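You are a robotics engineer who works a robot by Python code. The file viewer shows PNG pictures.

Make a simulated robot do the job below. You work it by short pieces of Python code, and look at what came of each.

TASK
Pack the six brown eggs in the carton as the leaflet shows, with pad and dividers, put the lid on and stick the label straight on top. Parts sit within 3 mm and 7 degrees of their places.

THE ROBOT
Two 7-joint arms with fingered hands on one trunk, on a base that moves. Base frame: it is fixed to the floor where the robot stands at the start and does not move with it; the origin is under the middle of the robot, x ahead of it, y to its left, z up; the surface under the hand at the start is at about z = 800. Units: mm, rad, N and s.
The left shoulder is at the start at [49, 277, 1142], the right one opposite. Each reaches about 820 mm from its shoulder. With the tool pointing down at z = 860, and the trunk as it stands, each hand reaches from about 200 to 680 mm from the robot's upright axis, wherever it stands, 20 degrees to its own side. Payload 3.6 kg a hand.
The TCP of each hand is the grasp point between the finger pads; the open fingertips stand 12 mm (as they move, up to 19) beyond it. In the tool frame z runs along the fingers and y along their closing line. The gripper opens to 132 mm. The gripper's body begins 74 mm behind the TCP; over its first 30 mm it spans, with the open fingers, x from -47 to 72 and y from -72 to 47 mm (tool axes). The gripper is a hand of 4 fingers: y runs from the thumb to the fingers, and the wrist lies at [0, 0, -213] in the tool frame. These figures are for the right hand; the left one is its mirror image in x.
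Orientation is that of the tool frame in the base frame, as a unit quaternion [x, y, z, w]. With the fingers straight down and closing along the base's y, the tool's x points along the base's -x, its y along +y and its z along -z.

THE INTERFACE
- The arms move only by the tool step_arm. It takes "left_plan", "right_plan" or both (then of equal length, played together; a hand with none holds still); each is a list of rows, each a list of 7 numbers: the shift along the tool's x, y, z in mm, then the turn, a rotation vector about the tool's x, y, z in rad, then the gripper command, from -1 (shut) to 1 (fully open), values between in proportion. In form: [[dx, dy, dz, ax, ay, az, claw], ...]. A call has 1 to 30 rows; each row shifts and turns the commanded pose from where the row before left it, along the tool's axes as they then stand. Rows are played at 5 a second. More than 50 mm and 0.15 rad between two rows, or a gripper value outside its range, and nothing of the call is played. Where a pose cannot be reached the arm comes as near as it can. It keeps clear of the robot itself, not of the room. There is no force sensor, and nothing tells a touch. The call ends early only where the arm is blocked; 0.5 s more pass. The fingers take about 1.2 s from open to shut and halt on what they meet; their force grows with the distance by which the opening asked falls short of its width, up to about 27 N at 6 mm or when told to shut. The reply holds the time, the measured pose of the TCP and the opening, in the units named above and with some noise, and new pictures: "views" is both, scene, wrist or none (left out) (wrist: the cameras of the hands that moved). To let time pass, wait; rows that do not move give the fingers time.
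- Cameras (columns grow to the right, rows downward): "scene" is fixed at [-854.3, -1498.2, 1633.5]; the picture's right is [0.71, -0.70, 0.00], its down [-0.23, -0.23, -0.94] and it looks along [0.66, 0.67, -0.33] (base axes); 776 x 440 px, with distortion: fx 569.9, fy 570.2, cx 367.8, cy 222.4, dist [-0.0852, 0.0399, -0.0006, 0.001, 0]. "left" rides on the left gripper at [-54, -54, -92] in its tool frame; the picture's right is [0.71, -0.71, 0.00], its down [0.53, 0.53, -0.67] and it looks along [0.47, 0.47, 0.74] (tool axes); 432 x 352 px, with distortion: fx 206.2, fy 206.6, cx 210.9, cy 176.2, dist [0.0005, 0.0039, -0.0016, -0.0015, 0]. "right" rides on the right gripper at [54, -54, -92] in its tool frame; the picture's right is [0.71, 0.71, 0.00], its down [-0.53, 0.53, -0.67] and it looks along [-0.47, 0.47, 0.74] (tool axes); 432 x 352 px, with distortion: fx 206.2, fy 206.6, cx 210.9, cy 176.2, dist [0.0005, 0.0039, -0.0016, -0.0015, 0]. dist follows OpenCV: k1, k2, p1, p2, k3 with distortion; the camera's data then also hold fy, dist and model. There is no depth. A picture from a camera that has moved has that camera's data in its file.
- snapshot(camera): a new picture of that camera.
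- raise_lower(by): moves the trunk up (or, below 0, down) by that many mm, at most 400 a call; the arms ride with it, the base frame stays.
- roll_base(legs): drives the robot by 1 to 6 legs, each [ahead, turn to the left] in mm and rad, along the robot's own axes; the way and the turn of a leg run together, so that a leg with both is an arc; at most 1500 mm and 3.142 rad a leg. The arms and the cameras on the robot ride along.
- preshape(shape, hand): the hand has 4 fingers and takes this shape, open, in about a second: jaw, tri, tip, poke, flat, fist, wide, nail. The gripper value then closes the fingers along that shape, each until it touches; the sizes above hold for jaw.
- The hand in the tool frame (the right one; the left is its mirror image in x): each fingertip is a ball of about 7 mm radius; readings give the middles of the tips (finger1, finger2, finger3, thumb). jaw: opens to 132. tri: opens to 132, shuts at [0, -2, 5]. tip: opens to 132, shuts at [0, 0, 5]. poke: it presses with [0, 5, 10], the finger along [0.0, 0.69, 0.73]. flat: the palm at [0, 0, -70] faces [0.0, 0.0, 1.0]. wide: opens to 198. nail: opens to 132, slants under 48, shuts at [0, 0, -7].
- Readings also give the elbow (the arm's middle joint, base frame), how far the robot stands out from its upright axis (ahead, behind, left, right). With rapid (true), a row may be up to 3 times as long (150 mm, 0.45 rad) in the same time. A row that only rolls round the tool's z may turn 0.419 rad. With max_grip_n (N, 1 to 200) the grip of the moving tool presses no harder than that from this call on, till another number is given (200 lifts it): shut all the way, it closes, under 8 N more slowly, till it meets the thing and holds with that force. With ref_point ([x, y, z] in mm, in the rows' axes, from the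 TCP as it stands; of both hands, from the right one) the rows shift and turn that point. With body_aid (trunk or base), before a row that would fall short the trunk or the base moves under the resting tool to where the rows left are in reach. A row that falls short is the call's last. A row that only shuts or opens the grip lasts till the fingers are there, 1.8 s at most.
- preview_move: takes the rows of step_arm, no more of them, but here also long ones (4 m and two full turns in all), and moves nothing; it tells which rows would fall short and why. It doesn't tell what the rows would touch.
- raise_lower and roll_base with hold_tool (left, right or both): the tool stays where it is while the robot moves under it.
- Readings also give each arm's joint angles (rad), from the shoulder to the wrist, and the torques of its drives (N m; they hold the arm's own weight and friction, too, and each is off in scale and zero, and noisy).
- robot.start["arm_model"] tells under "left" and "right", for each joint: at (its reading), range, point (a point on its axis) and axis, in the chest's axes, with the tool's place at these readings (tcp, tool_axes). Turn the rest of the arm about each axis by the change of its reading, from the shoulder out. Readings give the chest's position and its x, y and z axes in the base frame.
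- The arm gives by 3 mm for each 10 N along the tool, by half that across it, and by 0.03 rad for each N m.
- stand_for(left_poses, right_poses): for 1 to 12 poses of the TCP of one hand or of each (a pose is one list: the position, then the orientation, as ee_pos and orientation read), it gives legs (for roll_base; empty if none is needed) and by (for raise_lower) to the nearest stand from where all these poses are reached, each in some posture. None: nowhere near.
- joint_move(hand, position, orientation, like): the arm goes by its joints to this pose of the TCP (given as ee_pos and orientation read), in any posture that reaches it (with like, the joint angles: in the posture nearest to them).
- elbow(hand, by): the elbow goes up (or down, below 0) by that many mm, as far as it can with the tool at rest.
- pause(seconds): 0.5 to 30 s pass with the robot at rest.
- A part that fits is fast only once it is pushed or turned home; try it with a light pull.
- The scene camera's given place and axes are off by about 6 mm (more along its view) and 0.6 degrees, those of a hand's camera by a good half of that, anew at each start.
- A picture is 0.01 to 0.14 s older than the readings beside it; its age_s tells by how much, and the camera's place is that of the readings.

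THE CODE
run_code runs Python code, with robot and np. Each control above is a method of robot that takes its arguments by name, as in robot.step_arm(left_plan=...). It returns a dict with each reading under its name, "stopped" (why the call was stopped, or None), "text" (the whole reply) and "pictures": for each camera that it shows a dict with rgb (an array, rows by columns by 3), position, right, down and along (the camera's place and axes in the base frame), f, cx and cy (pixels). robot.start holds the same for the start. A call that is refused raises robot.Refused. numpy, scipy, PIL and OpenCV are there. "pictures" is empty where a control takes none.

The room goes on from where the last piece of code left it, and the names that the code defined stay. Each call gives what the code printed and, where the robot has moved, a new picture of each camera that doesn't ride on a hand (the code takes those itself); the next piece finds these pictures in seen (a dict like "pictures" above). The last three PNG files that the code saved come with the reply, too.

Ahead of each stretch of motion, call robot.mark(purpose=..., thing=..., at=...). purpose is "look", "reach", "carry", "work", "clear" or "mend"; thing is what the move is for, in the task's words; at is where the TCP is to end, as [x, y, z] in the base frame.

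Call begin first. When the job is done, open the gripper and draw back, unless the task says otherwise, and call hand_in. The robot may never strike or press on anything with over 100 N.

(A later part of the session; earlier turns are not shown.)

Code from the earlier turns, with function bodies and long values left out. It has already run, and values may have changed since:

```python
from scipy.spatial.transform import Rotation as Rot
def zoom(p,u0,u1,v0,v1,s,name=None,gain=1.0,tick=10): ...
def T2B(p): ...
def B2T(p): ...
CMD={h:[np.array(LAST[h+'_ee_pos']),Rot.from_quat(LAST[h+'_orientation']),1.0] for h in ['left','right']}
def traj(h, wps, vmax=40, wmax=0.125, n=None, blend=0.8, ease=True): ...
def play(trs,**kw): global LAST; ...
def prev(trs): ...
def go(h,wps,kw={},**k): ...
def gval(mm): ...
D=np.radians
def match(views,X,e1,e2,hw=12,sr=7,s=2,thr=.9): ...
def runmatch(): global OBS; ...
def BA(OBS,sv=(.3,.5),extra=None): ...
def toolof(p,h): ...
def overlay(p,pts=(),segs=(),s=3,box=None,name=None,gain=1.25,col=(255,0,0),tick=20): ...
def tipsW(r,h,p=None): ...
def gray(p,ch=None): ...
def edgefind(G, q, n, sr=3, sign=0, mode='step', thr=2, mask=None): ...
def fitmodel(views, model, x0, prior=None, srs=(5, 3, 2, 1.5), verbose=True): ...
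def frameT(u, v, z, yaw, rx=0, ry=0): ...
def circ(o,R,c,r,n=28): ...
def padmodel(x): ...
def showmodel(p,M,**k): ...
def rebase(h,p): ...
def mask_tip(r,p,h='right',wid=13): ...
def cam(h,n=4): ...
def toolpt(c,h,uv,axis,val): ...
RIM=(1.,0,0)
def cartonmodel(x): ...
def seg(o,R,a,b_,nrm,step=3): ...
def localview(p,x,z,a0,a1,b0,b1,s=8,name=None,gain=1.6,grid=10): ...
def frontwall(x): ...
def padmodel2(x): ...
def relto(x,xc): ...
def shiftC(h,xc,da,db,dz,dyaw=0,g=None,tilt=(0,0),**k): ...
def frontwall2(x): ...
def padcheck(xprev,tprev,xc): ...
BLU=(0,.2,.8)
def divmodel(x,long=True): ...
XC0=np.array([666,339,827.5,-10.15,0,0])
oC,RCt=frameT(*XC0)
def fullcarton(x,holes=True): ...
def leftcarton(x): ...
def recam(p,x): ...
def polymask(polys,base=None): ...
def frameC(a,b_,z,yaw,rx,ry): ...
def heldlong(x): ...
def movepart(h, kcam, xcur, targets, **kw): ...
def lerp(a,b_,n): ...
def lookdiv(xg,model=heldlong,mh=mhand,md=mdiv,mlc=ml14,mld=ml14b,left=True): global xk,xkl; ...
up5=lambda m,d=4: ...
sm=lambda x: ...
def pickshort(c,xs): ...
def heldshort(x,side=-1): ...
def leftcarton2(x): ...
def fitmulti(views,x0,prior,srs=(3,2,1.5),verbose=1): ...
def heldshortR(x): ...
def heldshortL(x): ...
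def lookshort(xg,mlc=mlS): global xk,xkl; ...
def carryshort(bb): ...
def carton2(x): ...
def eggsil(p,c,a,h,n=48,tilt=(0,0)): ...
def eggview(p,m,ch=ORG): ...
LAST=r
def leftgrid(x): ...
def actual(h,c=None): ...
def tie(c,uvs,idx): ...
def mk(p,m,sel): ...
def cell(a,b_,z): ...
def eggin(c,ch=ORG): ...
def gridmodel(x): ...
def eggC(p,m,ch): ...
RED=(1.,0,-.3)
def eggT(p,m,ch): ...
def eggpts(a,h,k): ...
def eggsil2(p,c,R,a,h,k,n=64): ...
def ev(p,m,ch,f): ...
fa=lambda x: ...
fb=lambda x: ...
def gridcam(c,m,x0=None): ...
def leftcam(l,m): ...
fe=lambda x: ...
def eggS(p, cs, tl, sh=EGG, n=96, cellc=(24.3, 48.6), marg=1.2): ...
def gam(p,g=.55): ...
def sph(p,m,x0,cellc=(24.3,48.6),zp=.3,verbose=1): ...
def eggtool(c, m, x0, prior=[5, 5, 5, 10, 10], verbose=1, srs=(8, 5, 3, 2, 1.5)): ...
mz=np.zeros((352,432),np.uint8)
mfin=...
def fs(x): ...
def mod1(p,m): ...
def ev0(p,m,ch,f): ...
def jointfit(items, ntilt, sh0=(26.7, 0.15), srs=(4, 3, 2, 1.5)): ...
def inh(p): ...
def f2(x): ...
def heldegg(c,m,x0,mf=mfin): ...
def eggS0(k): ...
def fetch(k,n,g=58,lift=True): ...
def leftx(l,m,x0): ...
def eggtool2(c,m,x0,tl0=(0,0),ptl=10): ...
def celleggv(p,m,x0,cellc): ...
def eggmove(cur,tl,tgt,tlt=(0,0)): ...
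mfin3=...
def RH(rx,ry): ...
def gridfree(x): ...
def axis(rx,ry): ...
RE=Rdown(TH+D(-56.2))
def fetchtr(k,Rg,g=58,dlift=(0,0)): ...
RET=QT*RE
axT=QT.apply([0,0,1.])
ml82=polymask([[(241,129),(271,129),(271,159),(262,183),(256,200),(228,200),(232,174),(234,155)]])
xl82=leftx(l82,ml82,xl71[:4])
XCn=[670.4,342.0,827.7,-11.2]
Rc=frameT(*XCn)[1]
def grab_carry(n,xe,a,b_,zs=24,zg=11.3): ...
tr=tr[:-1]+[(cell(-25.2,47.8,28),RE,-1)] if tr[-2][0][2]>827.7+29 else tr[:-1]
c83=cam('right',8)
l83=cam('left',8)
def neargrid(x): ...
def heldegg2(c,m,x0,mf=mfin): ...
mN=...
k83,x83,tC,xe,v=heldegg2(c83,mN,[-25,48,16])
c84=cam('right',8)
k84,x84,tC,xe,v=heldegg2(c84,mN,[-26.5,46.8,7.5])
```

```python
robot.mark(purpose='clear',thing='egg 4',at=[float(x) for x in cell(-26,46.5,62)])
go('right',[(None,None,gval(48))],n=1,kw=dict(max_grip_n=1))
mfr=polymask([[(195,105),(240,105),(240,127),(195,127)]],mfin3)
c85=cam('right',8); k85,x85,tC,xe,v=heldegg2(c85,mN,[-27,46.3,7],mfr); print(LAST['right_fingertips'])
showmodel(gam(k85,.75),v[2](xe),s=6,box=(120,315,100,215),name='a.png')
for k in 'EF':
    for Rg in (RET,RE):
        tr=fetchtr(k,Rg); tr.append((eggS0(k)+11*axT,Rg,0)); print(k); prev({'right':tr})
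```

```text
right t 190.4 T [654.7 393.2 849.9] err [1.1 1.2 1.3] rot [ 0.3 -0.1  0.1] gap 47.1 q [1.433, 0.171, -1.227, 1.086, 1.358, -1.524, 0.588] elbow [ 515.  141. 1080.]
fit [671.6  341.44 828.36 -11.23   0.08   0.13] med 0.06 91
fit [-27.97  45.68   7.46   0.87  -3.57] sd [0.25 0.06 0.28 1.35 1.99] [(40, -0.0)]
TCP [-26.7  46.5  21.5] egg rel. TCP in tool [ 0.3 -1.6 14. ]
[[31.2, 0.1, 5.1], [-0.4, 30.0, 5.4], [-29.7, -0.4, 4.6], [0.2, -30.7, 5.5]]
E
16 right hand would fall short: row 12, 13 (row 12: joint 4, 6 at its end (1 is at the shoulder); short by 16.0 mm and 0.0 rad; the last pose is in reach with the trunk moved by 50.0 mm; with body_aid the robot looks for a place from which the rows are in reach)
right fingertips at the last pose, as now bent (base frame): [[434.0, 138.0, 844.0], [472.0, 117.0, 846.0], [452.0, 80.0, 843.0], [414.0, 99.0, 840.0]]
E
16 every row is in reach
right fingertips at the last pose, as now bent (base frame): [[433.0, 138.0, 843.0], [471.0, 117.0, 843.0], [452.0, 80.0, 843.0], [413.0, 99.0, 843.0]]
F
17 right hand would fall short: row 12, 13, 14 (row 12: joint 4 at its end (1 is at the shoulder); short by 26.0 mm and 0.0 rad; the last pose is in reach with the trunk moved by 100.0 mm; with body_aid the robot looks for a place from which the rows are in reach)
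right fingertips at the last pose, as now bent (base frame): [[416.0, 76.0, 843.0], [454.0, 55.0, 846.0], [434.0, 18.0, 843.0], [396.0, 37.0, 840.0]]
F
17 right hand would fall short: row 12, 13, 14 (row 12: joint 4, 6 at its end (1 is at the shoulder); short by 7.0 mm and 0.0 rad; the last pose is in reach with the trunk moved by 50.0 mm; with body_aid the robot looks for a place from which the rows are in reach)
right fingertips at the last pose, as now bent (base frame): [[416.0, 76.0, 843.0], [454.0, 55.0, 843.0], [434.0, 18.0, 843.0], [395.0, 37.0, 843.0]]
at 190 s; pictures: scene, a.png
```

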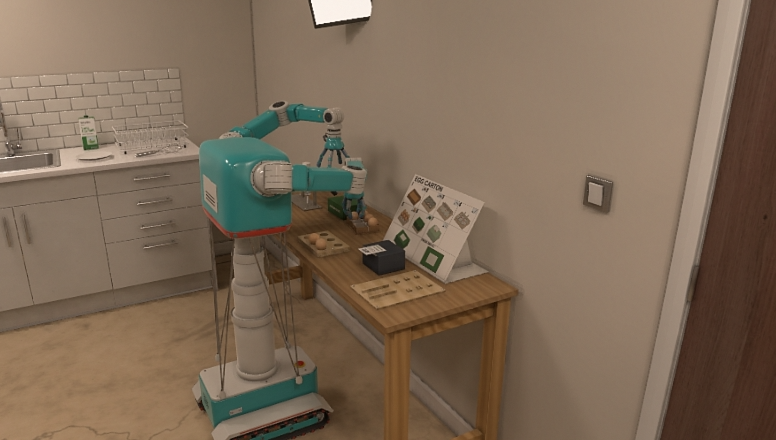

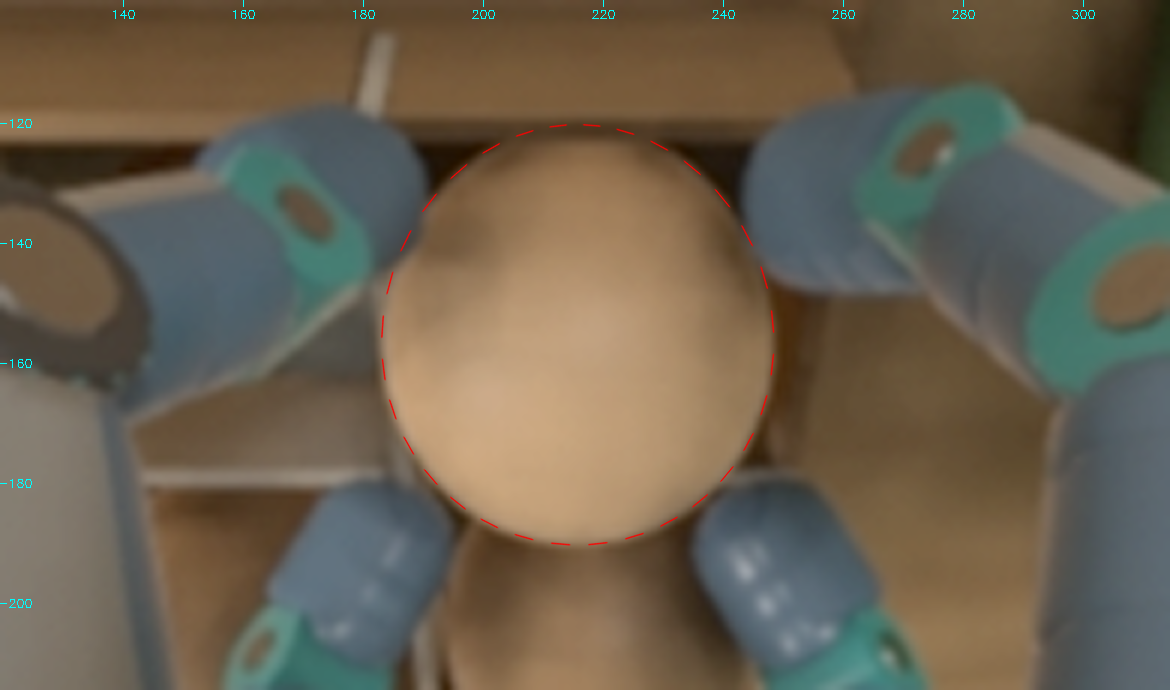

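```python
cp=np.array(LAST['chest position']); cR=np.array(LAST['chest axes']); print(cp,cR)
def P7(p,R): return [float(x) for x in np.r_[p,R.as_quat()]]
ps=[P7(eggS0(k)+d*axT,RET) for k in 'EF' for d in (11,60)]+[P7(cell(-26,b_,z),RE) for b_ in (-2,-50) for z in (19,80)]
print(robot.stand_for(right_poses=ps)['text'])
```

```text
[ 265.5  293.1 1126.3] [[ 0.9628 -0.2676 -0.0376]
 [ 0.2678  0.9635  0.    ]
 [ 0.0363 -0.0101  0.9993]]
legs: [[0.0, 0.785], [106.1, 0.0], [0.0, -0.785]]
by: 200.0
at 190 s; pictures: scene
```

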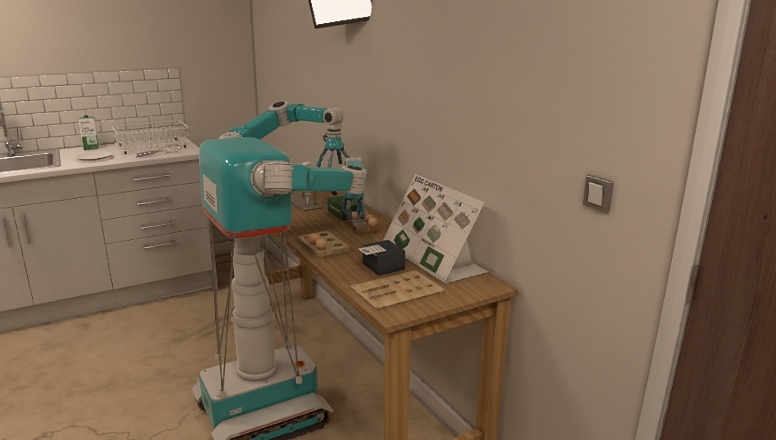

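```python
def QC(rx,ry): return RCt*Rot.from_rotvec([D(rx),D(ry),0])*RCt.inv()
def fetchtr(k,tl,g=57,dlift=(0,0)):
    Q=QC(*tl); ax=Q.apply([0,0,1.]); Rg=Q*RE
    s=eggS0(k); p0=CMD['right'][0].copy(); dd=(p0-s)*[1,1,0]; dd/=np.linalg.norm(dd); far=s+58*ax+dd*26; dl=Rc.apply([*dlift,0])
    return traj('right',[(p0+[0,0,10]+dl,None,None,7),(p0+[0,0,42]+dl,None,None,18),(far,Rg,gval(g)),(s+44*ax,Rg,gval(g),24),(s+24*ax,Rg,gval(g),14)],vmax=45),Rg,ax
for k,tl in (('E',(0,0)),('E',(-1,1)),('F',(-1,1.5)),('F',(-2,3))):
    tr,Rg,ax=fetchtr(k,tl); tr+=[(eggS0(k)+11*ax,Rg,0),(eggS0(k)+35*ax,Rg,0)]; print(k,tl); prev({'right':tr})
```

```text
E (0, 0)
16 every row is in reach
right fingertips at the last pose, as now bent (base frame): [[434.0, 138.0, 867.0], [472.0, 117.0, 867.0], [452.0, 80.0, 867.0], [414.0, 99.0, 867.0]]
E (-1, 1)
16 every row is in reach
right fingertips at the last pose, as now bent (base frame): [[435.0, 138.0, 867.0], [473.0, 118.0, 866.0], [453.0, 80.0, 867.0], [415.0, 99.0, 868.0]]
F (-1, 1.5)
17 right hand would fall short: row 12, 13 (row 12: joint 4 at its end (1 is at the shoulder); short by 17.0 mm and 0.0 rad; the last pose is in reach with the trunk moved by 50.0 mm; with body_aid the robot looks for a place from which the rows are in reach)
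right fingertips at the last pose, as now bent (base frame): [[417.0, 76.0, 867.0], [455.0, 56.0, 866.0], [436.0, 18.0, 867.0], [397.0, 37.0, 868.0]]
F (-2, 3)
17 right hand would fall short: row 12, 13 (row 12: joint 4 at its end (1 is at the shoulder); short by 8.0 mm and 0.0 rad; the last pose is in reach with the trunk moved by 50.0 mm; with body_aid the robot looks for a place from which the rows are in reach)
right fingertips at the last pose, as now bent (base frame): [[418.0, 76.0, 867.0], [456.0, 55.0, 865.0], [437.0, 18.0, 866.0], [398.0, 37.0, 869.0]]
at 190 s; pictures: scene
```

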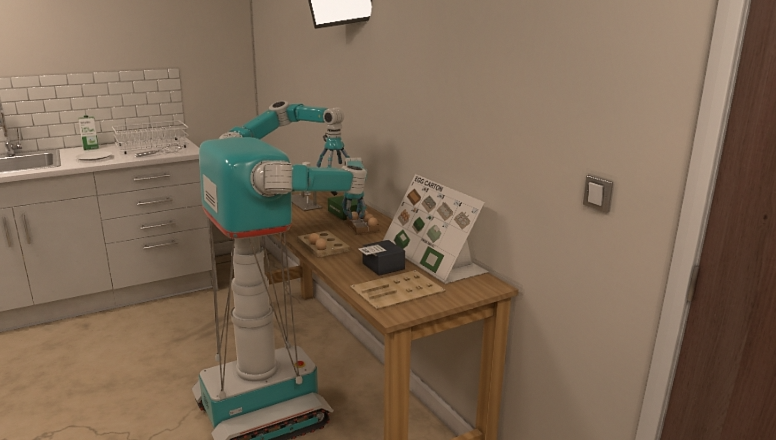

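```python
CMD['right'][0]=cell(*tC)
tr,Rg,axT=fetchtr('E',(0,0),dlift=(-.5,-.3))
robot.mark(purpose='reach',thing='egg 5',at=[float(x) for x in eggS0('E')+12*axT])
play({'right':tr})
c86=cam('right',8); l86=cam('left',8)
xe5,mod=eggtool2(c86,mz,[0,0,24],(6,-4),3)
showmodel(gam(c86,.75),mod(xe5),s=8,box=(160,275,95,200),name='a.png'); zoom(l86,190,300,100,210,8,'b.png',1.4,10)
ml86=polymask([[(216,128),(245,128),(243,156),(216,156)]],ml82)
xl86=leftx(l86,ml86,xl82[:4])
```

```text
right t 193.7 T [395.8 226.8 859.4] err [ 1.2  0.2 -2.9] rot [ 0.2 -0.3  0.1] gap 55.5 q [0.97, 0.632, -1.096, 2.51, 1.227, -1.894, 1.339] elbow [467. -42. 991.]
fit [ 0.12 -1.6  22.08  6.9  -6.3 ] sd [0.13 0.13 0.23 0.94 0.99] [(61, -0.0)]
T [393.7 226.  837.9]
fit [669.26 342.13 829.31 -11.48  -0.1    0.27] med 0.12 91
at 194 s; pictures: scene, a.png, b.png
```

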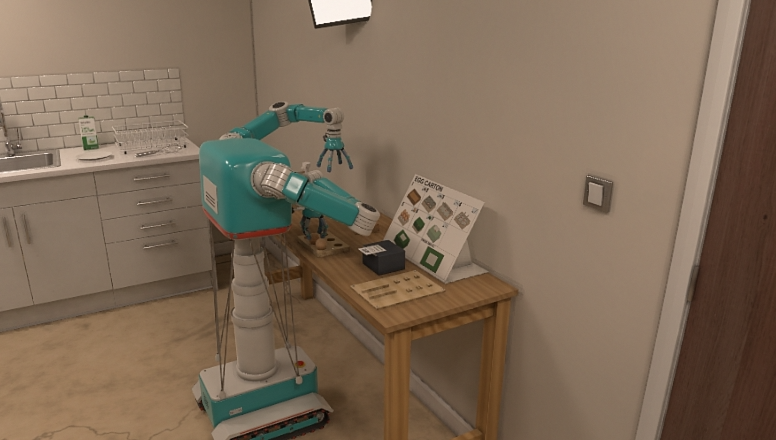

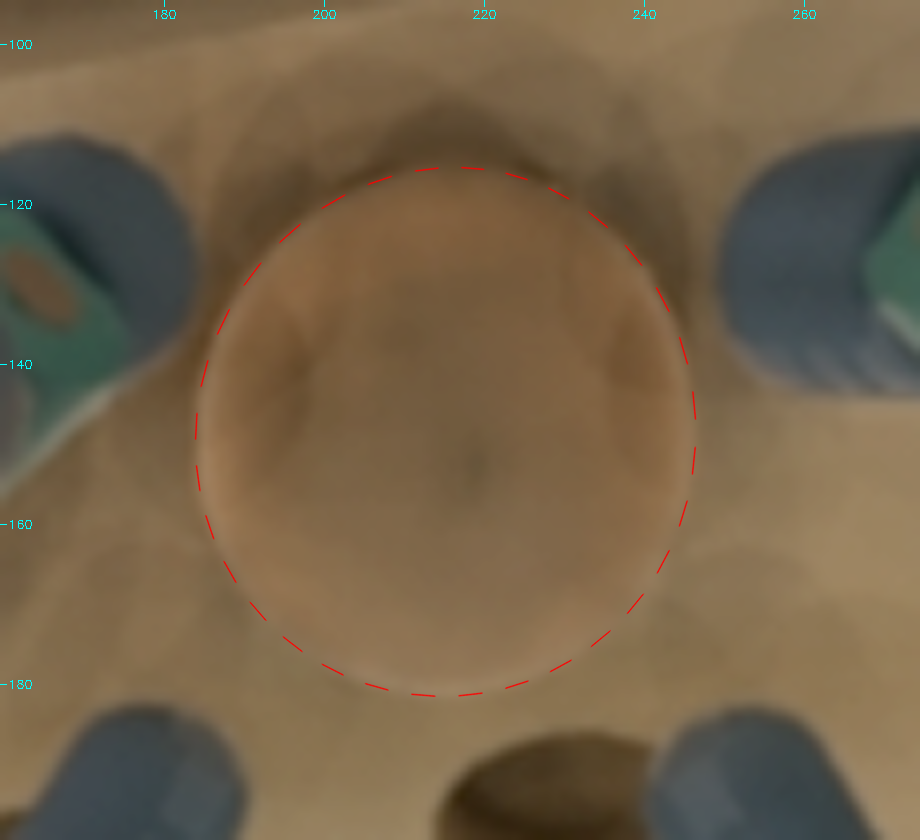

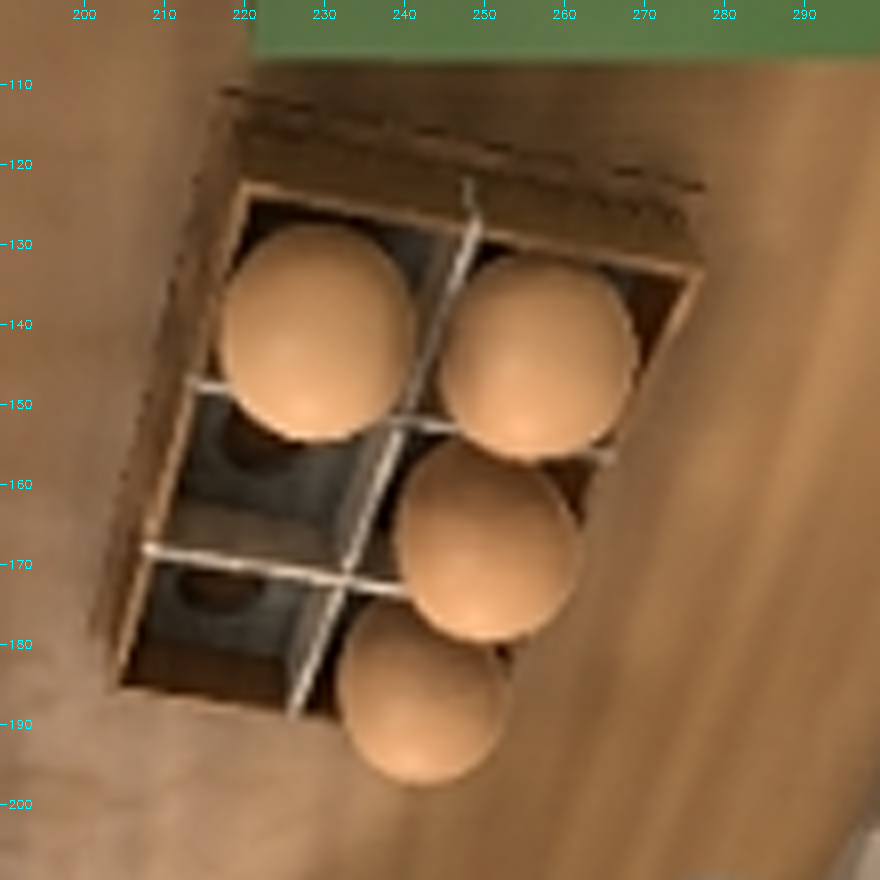

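```python
def grab(xe,zg=11.3):
    R=CMD['right'][1]; pg=CMD['right'][0]+R.apply([xe[0]+.2,xe[1]+.2,xe[2]-zg])
    go('right',[(pg,None,gval(49))],n=3)
    go('right',[(None,None,-1)],n=1,kw=dict(max_grip_n=3)); print(LAST['right_fingertips'])
def carrytr(a,b_,tl,zs=28):
    Q=QC(*tl); Rp=Q*RE; ax=Q.apply([0,0,1.]); s=cell(a,b_,0)
    p0=CMD['right'][0].copy(); dirn=(s-p0)*[1,1,0]; dirn/=np.linalg.norm(dirn); o=12.5*ax*[1,1,0]
    p1=p0+[0,0,21]; p2=p0+45*dirn; p2[2]=895
    return traj('right',[(p1,None,None,12),(p2,None,None,24),(cell(a,b_,84)+o-16*dirn,Rp,None),(cell(a,b_,70)+o,None,None,20),(cell(a,b_,46)+o,None,None,14),(cell(a,b_,zs)+o,None,None,9)],vmax=42)
grab(xe5)
tr=carrytr(-25.5,-1.2,(-4.0,3.2)); prev({'right':tr})
```

```text
right t 194.7 T [394.9 227.  849.6] err [ 1.5  0.8 -1.9] rot [ 0.4 -0.3  0.1] gap 49.3 q [1.033, 0.675, -1.196, 2.506, 1.213, -1.789, 1.36] elbow [ 469.  -46. 1010.]
right t 195.8 T [394.5 227.4 849.6] err [ 1.2  1.3 -1.9] rot [ 0.4 -0.2  0.1] gap 37.0 q [1.033, 0.674, -1.196, 2.506, 1.213, -1.791, 1.36] elbow [ 469.  -46. 1010.]
[[26.3, 0.2, 4.6], [0.1, 25.4, 5.0], [-23.6, 0.1, 4.7], [-0.7, -24.9, 5.0]]
16 every row is in reach
right fingertips at the last pose, as now bent (base frame): [[710.0, 177.0, 849.0], [742.0, 159.0, 847.0], [725.0, 129.0, 850.0], [694.0, 144.0, 852.0]]
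at 196 s; pictures: scene
```

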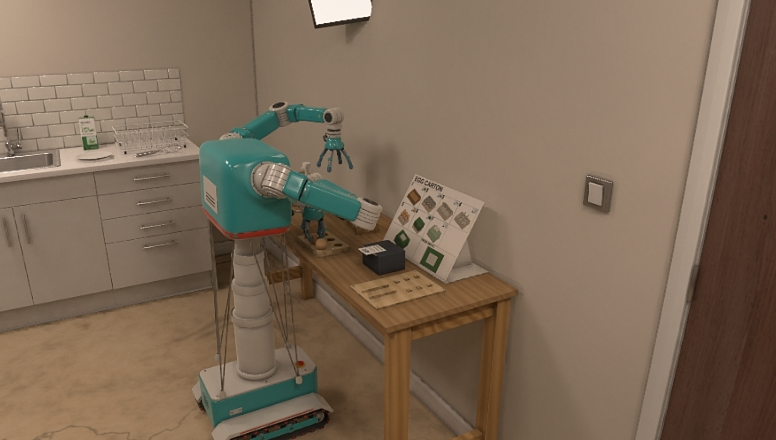

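```python
robot.mark(purpose='carry',thing='egg 5',at=[float(x) for x in cell(-25.5,-1,19.5)])
play({'right':tr})
c87=cam('right',8)
mN2=polymask([[(88,352),(90,160),(100,148),(114,130),(135,128),(160,128),(180,122),(198,126),(205,119),(230,119),(238,125),(255,118),(270,112),(330,112),(352,150),(358,352)]])
k87,x87,tC,xe,v=heldegg2(c87,mN2,[-25.5,-1,15])
showmodel(gam(k87,.75),v[2](xe)+neargrid(np.r_[XC0[:4],0,0]),s=5,box=(70,370,70,210),name='a.png');
```

```text
right t 199.3 T [647.9 346.2 855.2] err [ 1.9 -0.3 -0.5] rot [ 0.5 -0.1 -0. ] gap 36.9 q [1.424, 0.279, -1.23, 1.183, 1.426, -1.611, 0.579] elbow [ 525.  105. 1082.]
fit [670.59 341.34 827.1  -10.99   0.04   0.13] med 0.12 65
fit [-25.18  -0.71  15.99   4.41  -3.85] sd [0.29 0.06 0.33 1.23 1.25] [(45, -0.0)]
TCP [-24.    0.1  27.9] egg rel. TCP in tool [ 0.4 -0.4 12. ]
at 199 s; pictures: scene, a.png
```

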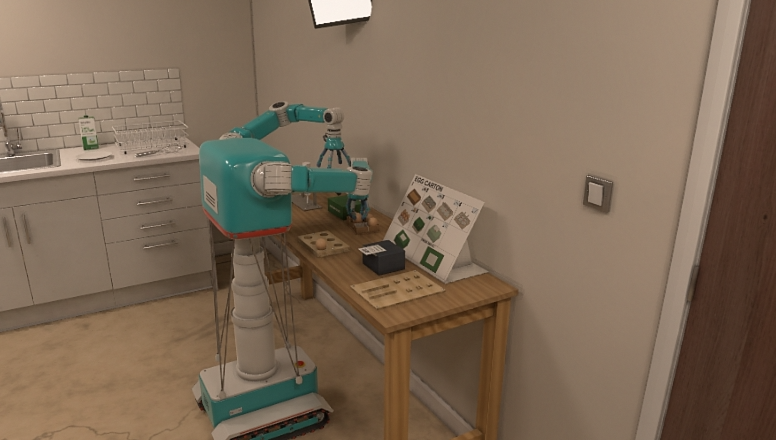

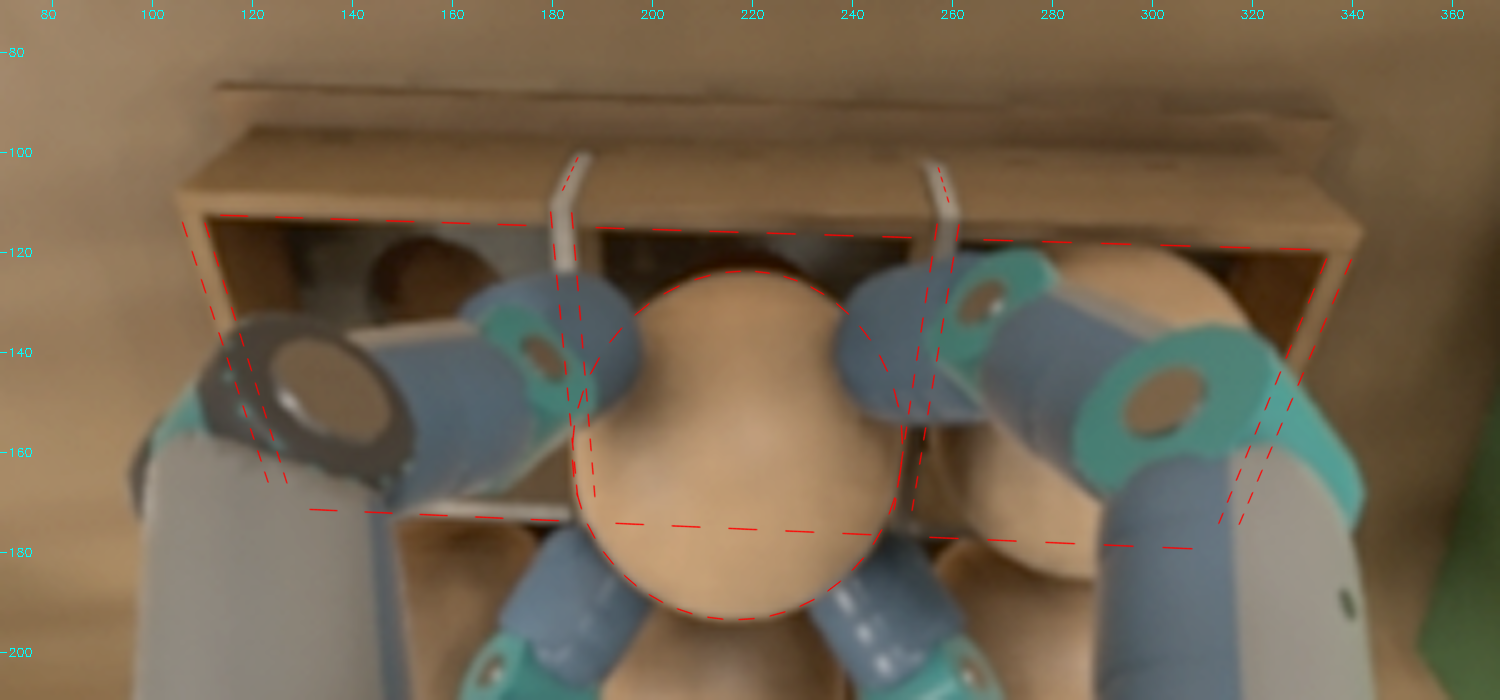

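```python
p1,R1_=eggmove([-25.2,-.7,16.0],(3.4,-3.3),[-26.7,-1.9,7.5],(1.7,-1.7))
go('right',[(p1,R1_,None)],n=3,kw=dict(max_grip_n=1.5))
mfw=polymask([[(195,105),(240,105),(240,127),(195,127)]],mfin)
c88=cam('right',8); k88,x88,tC,xe,v=heldegg2(c88,mN2,[-26.5,-1.7,7.5],mfw); print(LAST['right_fingertips'])
showmodel(gam(k88,.75),v[2](xe),s=6,box=(120,315,100,215),name='a.png');
```

```text
right t 200.5 T [644.8 345.7 846.1] err [ 0.1 -0.2 -1. ] rot [0.2 0.  0.1] gap 38.3 q [1.422, 0.248, -1.239, 1.122, 1.438, -1.63, 0.55] elbow [ 518.  116. 1077.]
fit [669.45 341.62 827.8  -11.5   -0.02   0.16] med 0.12 37
fit [-26.79  -2.21   7.     2.67   0.4 ] sd [0.33 0.1  0.41 1.84 1.93] [(35, -0.0)]
TCP [-25.9  -0.8  19.4] egg rel. TCP in tool [-0.2 -0.1 12.5]
[[25.9, -0.3, 4.7], [-0.3, 24.9, 5.5], [-24.0, 0.2, 6.1], [-0.7, -24.9, 5.0]]
at 201 s; pictures: scene, a.png
```

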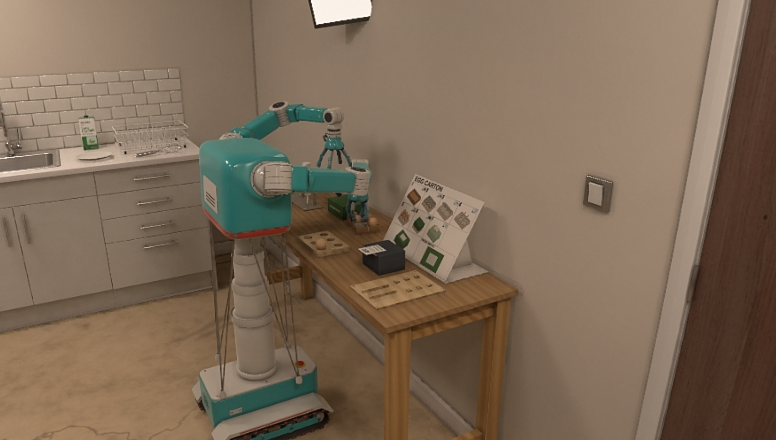

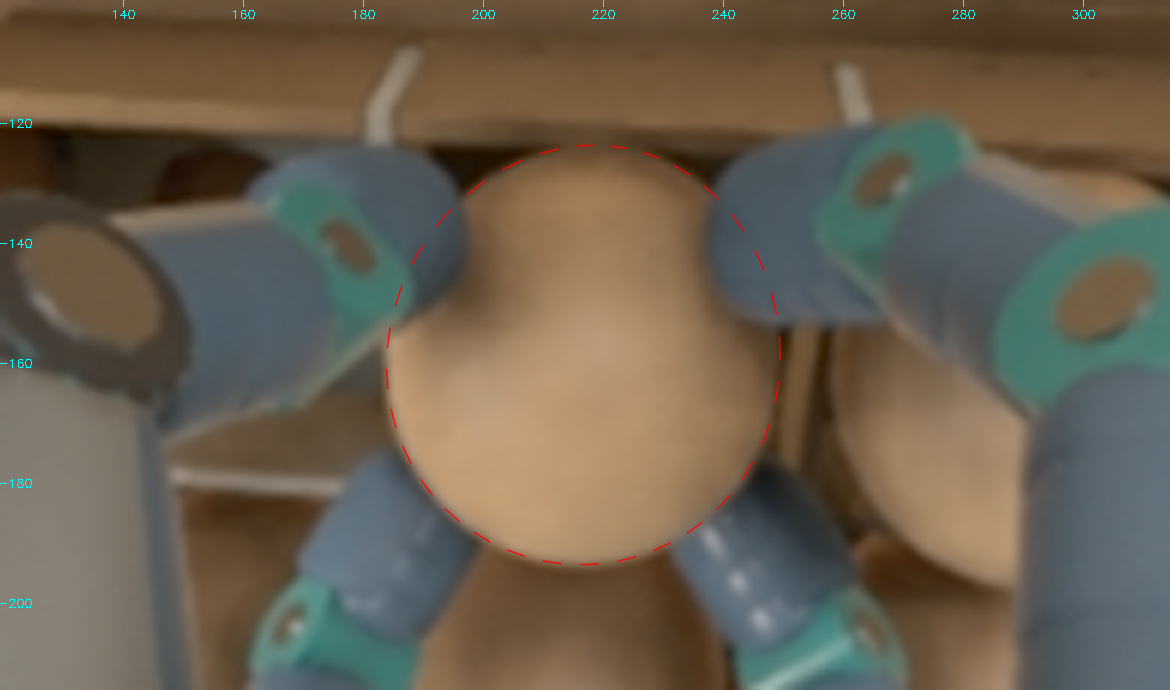

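```python
robot.mark(purpose='clear',thing='egg 5',at=[float(x) for x in cell(-26,-1,62)])
go('right',[(None,None,gval(48))],n=1,kw=dict(max_grip_n=1))
c89=cam('right',8); k89,x89,tC,xe,v=heldegg2(c89,mN2,[-27.3,-2.7,7],mfr); print(LAST['right_fingertips'])
showmodel(gam(k89,.75),v[2](xe),s=6,box=(120,315,100,215),name='a.png')
CMD['right'][0]=cell(*tC)
for tl in ((-3,5),(-4,6)):
    tr,Rg,ax=fetchtr('F',tl); tr+=[(eggS0('F')+11*ax,Rg,0),(eggS0('F')+11*ax+[0,0,21],Rg,0)]; print(tl); prev({'right':tr})
```

```text
right t 201.7 T [646.5 347.1 847.6] err [1.9 1.2 0.5] rot [ 0.4 -0.   0.1] gap 46.9 q [1.421, 0.248, -1.239, 1.122, 1.436, -1.63, 0.55] elbow [ 518.  116. 1077.]
fit [669.89 341.15 827.78 -11.84   0.09   0.18] med 0.08 27
fit [-28.18  -2.82   7.29   4.03  -1.46] sd [0.19 0.05 0.24 1.08 1.35] [(44, 0.0)]
TCP [-26.6  -0.5  18.9] egg rel. TCP in tool [-0.3 -1.3 11.8]
[[30.3, -0.1, 5.0], [0.2, 30.8, 6.4], [-30.4, 0.1, 5.8], [0.0, -30.1, 6.1]]
(-3, 5)
16 right hand would fall short: row 12 (row 12: joint 4, 6 at its end (1 is at the shoulder); short by 9.0 mm and 0.0 rad; the last pose is in reach with the trunk moved by 50.0 mm; with body_aid the robot looks for a place from which the rows are in reach)
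right fingertips at the last pose, as now bent (base frame): [[418.0, 73.0, 864.0], [456.0, 54.0, 860.0], [436.0, 15.0, 862.0], [398.0, 35.0, 867.0]]
(-4, 6)
16 right hand would fall short: row 16 (row 16: joint 4, 6 at its end (1 is at the shoulder); short by 11.0 mm and 0.0 rad; another posture of the arm reaches the last pose; with body_aid the robot looks for a place from which the rows are in reach)
right fingertips at the last pose, as now bent (base frame): [[418.0, 73.0, 864.0], [456.0, 54.0, 859.0], [436.0, 15.0, 862.0], [399.0, 35.0, 867.0]]
at 202 s; pictures: scene, a.png
```

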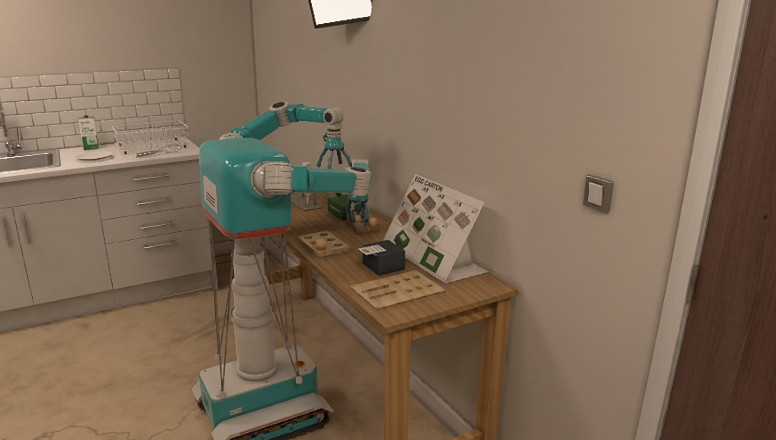

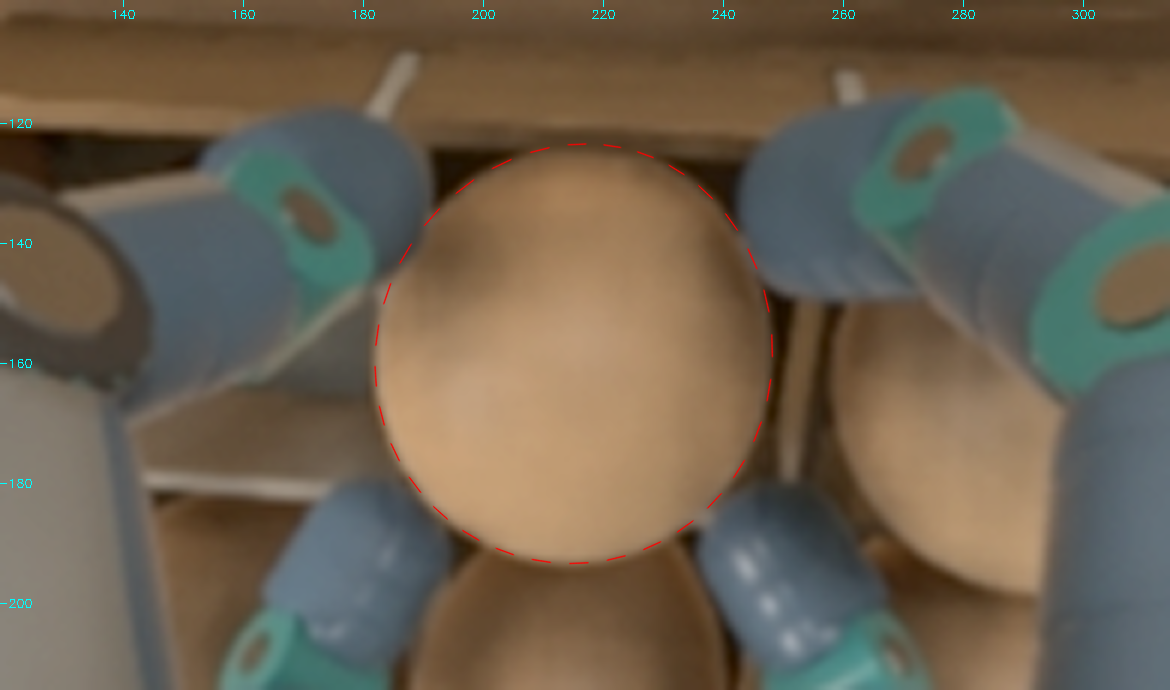

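```python
p0=CMD['right'][0].copy(); R=CMD['right'][1]; g=CMD['right'][2]
play({'right':[(p0+Rc.apply([-.3,-.3,4]),R,g),(p0+Rc.apply([-.3,-.3,14]),R,g)]})
robot.mark(purpose='reach',thing='egg 6',at=[float(x) for x in eggS0('F')+[0,0,12]])
r=robot.raise_lower(by=110); LAST=r
for h in ('left','right'):
    e=np.array(r[h+'_ee_pos']); print(h,B2T(e-CMD[h][0]).round(1),np.degrees(B2T((Rot.from_quat(r[h+'_orientation'])*CMD[h][1].inv()).as_rotvec())).round(2))
print(r['stopped'],r['chest position'],r['chest axes'],r['t'])
c90=cam('right',8); l90=cam('left',8)
for h,c in (('left',l90),('right',c90)):
    t_,R_=toolof(c['raw'],h); print(h,B2T(t_-CMD[h][0]).round(1),np.degrees(B2T((R_*CMD[h][1].inv()).as_rotvec())).round(2))
zoom(gam(c90,.75),0,432,0,352,2,'a.png',1.1,20); zoom(gam(l90,.75),0,432,0,352,2,'b.png',1.1,20);
```

```text
right t 202.5 T [646.5 345.7 859.8] err [ 2.6 -0.7 -0.8] rot [ 0.4 -0.   0.1] gap 47.2 q [1.438, 0.26, -1.225, 1.138, 1.449, -1.651, 0.557] elbow [ 522.  109. 1086.]
left [  1.7   0.5 108.9] [-0.08  0.14  0.1 ]
right [  1.3   0.3 107.5] [0.4  0.1  0.14]
None [260.0, 294.1, 1233.9] [[0.9634, -0.2678, -0.0098], [0.2678, 0.9635, -0.0001], [0.0094, -0.0026, 1.0]] 204.4
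left [  1.2   0.7 108.8] [-0.08  0.11  0.08]
right [  1.6  -1.5 109.7] [0.33 0.14 0.17]
at 204 s; pictures: scene, a.png, b.png
```

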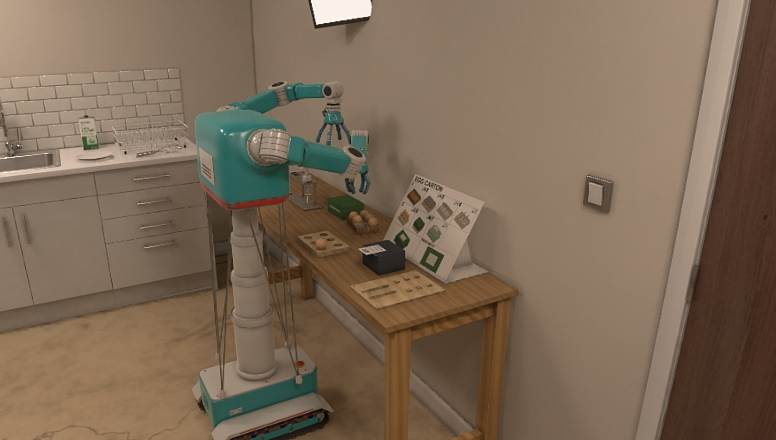

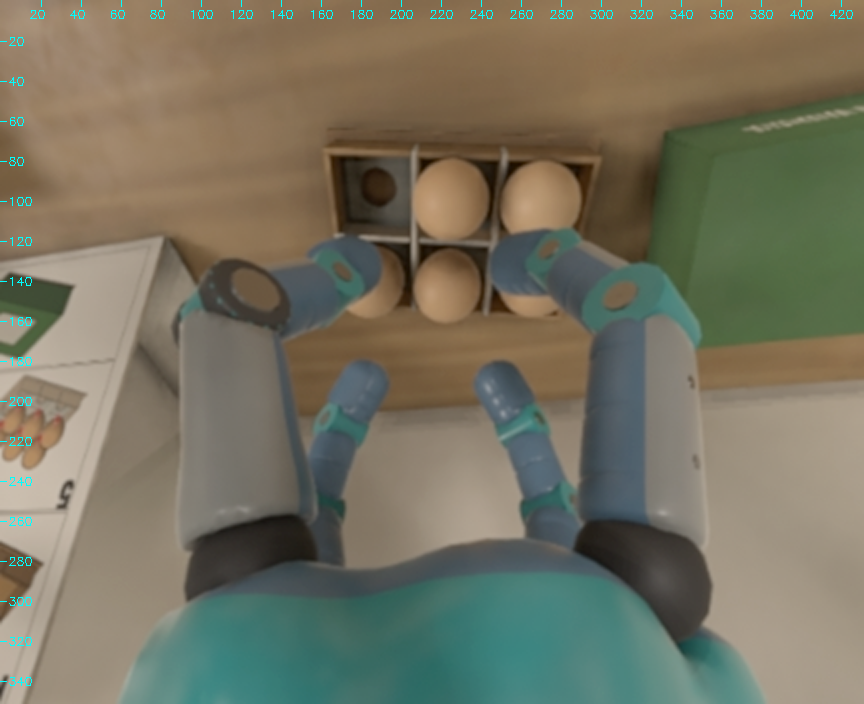

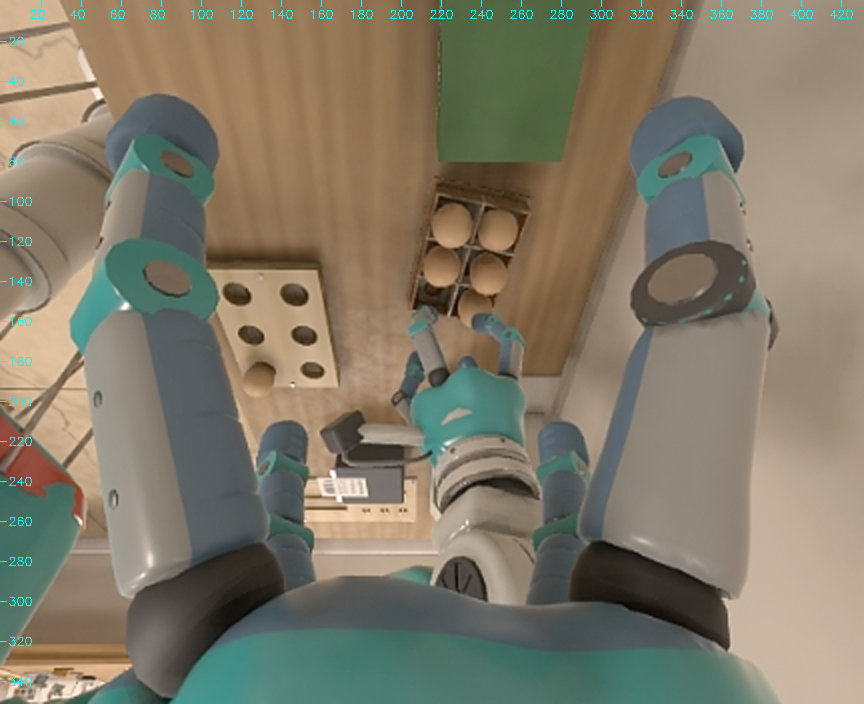

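```python
CMD['right'][0]=CMD['right'][0]+T2B([1.4,-.6,108.6]); CMD['right'][1]=Rot.from_rotvec(T2B(np.radians([.3,0,.1])))*CMD['right'][1]
CMD['left'][0]=CMD['left'][0]+T2B([1.4,.6,108.8])
def fetch6(tl,g=57):
    Q=QC(*tl); ax=Q.apply([0,0,1.]); Rg=Q*RE; s=eggS0('F'); dd=(CMD['right'][0]-s)*[1,1,0]; dd/=np.linalg.norm(dd)
    return traj('right',[(s+62*ax+dd*26,Rg,gval(g)),(s+44*ax,Rg,gval(g),24),(s+24*ax,Rg,gval(g),14)],vmax=45),Rg,ax
for tl in ((4.5,-3.5),(2,-1.5)):
    tr,Rg,ax=fetch6(tl); prev({'right':tr+[(eggS0('F')+11*ax,Rg,0),(eggS0('F')+11*ax+[0,0,21],Rg,0)]})
```

```text
13 every row is in reach
right fingertips at the last pose, as now bent (base frame): [[415.0, 75.0, 866.0], [454.0, 55.0, 868.0], [434.0, 16.0, 865.0], [396.0, 36.0, 863.0]]
13 every row is in reach
right fingertips at the last pose, as now bent (base frame): [[416.0, 75.0, 865.0], [455.0, 55.0, 866.0], [434.0, 16.0, 865.0], [396.0, 37.0, 865.0]]
at 204 s; pictures: scene
```

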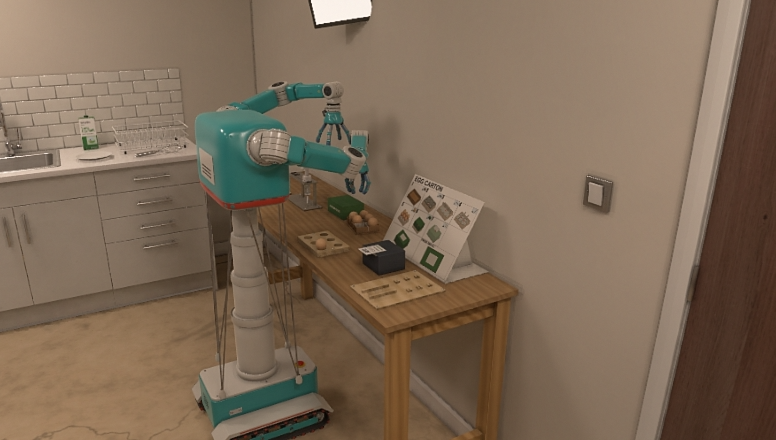

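```python
tr,Rg,axT=fetch6((4.6,-3.5)); play({'right':tr})
c91=cam('right',8); l91=cam('left',8)
xe6,mod=eggtool2(c91,mz,[0,0,24],(6,-4),3)
showmodel(gam(c91,.75),mod(xe6),s=8,box=(160,275,95,200),name='a.png'); zoom(gam(c91,.75),0,432,0,352,2,'b.png',1.1,20);
```

```text
right t 207.1 T [392.7 160.9 861.6] err [-0.7  0.5 -0.6] rot [0.2 0.1 0. ] gap 55.1 q [0.22, 0.731, -0.843, 2.477, 0.625, -1.836, 0.661] elbow [ 277. -114.  998.]
fit [ -1.04  -0.04  25.88   6.98 -10.51] sd [0.15 0.15 0.3  1.36 1.3 ] [(44, 0.0)]
T [394.3 161.1 838.1]
at 207 s; pictures: scene, a.png, b.png
```

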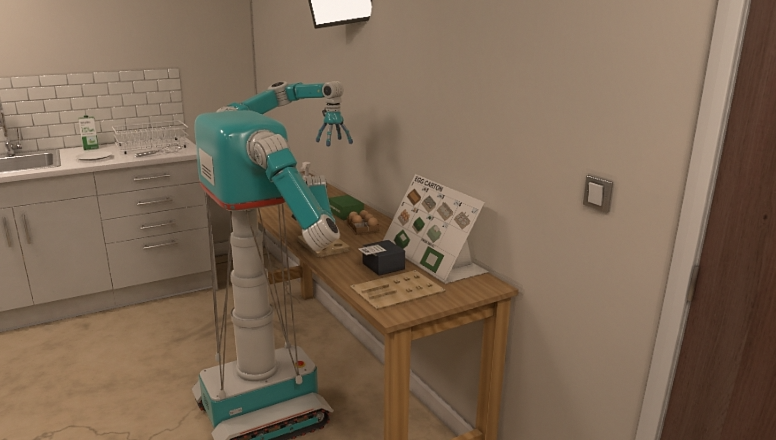

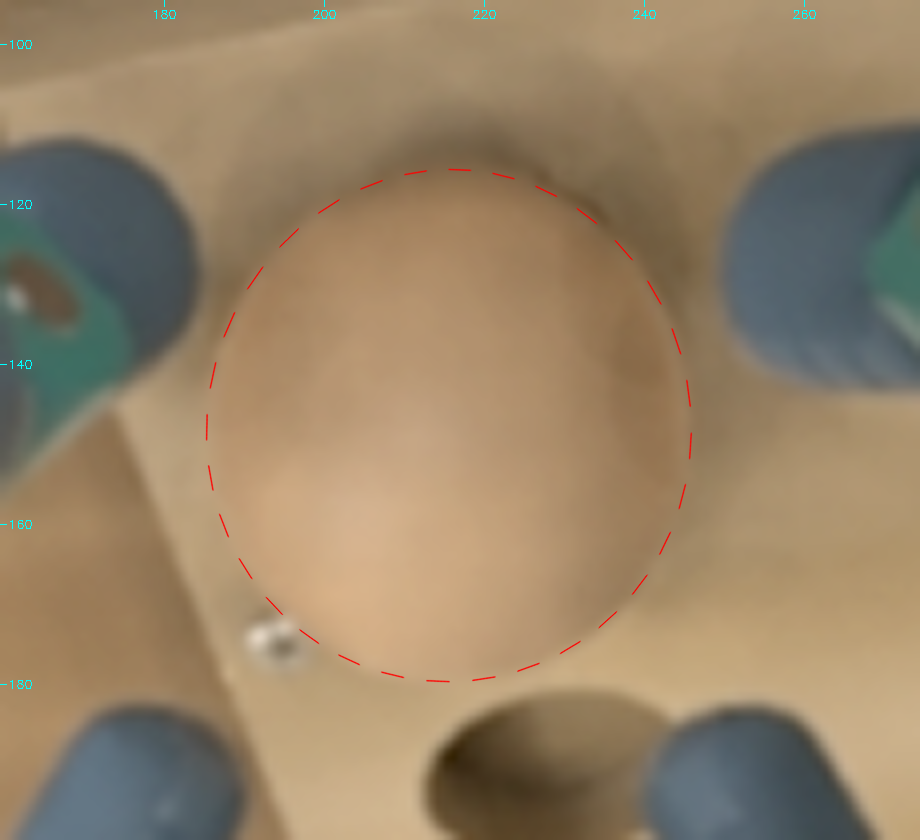

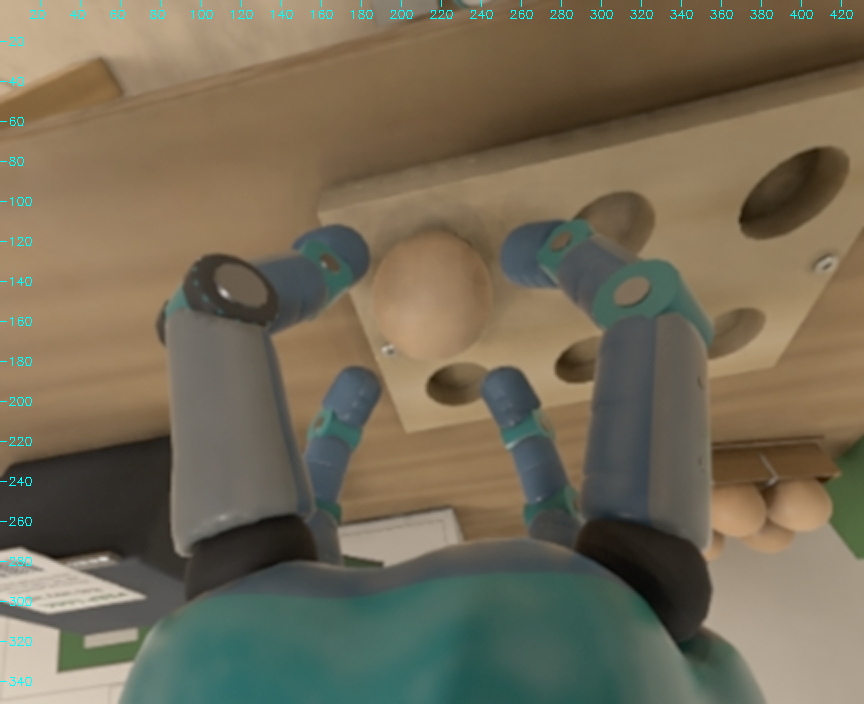

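```python
grab([-.5,-.55,24.4])
robot.mark(purpose='carry',thing='egg 6',at=[float(x) for x in cell(-26,-50,19.5)])
tr=carrytr(-25.7,-49.6,(0,0)); prev({'right':tr})
```

```text
right t 208.2 T [395.1 161.2 849.3] err [0.9 0.4 0.2] rot [0.2 0.1 0. ] gap 48.7 q [0.206, 0.733, -0.862, 2.442, 0.595, -1.796, 0.644] elbow [ 272. -116.  997.]
right t 209.2 T [395.7 161.1 848.8] err [ 1.5  0.2 -0.3] rot [0.2 0.1 0. ] gap 37.0 q [0.206, 0.733, -0.862, 2.438, 0.595, -1.792, 0.642] elbow [ 269. -112.  996.]
[[25.7, 0.2, 4.8], [0.2, 24.8, 5.4], [-24.3, 0.3, 4.8], [0.1, -25.0, 5.0]]
16 every row is in reach
right fingertips at the last pose, as now bent (base frame): [[687.0, 134.0, 852.0], [718.0, 116.0, 852.0], [702.0, 86.0, 852.0], [671.0, 101.0, 852.0]]
at 209 s; pictures: scene
```

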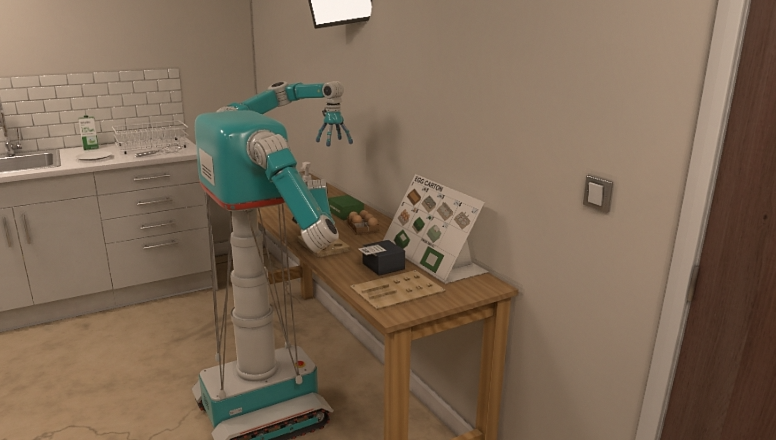

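```python
play({'right':tr})
c92=cam('right',8)
mN3=polymask([[(88,352),(90,160),(100,148),(114,130),(135,128),(160,128),(180,122),(198,126),(205,119),(230,119),(238,125),(255,118),(270,116),(320,116),(326,140),(335,119),(400,119),(405,200),(358,352)]])
k92,x92,tC,xe,v=heldegg2(c92,mN3,[-25.5,-49.6,15])
showmodel(gam(k92,.75),v[2](xe)+neargrid(np.r_[XC0[:4],0,0]),s=5,box=(150,432,70,210),name='a.png');
```

```text
right t 212.9 T [637.5 298.5 858.2] err [2.  0.2 2.5] rot [ 0.  -0.3 -0. ] gap 37.0 q [0.993, 0.295, -1.016, 1.299, 0.976, -1.59, 0.473] elbow [ 471.   59. 1083.]
fit [669.52 342.14 827.29 -11.15   0.1    0.15] med 0.19 74
fit [-24.71 -50.79  17.44   1.49  -1.18] sd [0.31 0.05 0.31 0.93 1.03] [(46, -0.0)]
TCP [-24.6 -50.3  29.6] egg rel. TCP in tool [-0.2 -0.5 12.2]
at 213 s; pictures: scene, a.png
```

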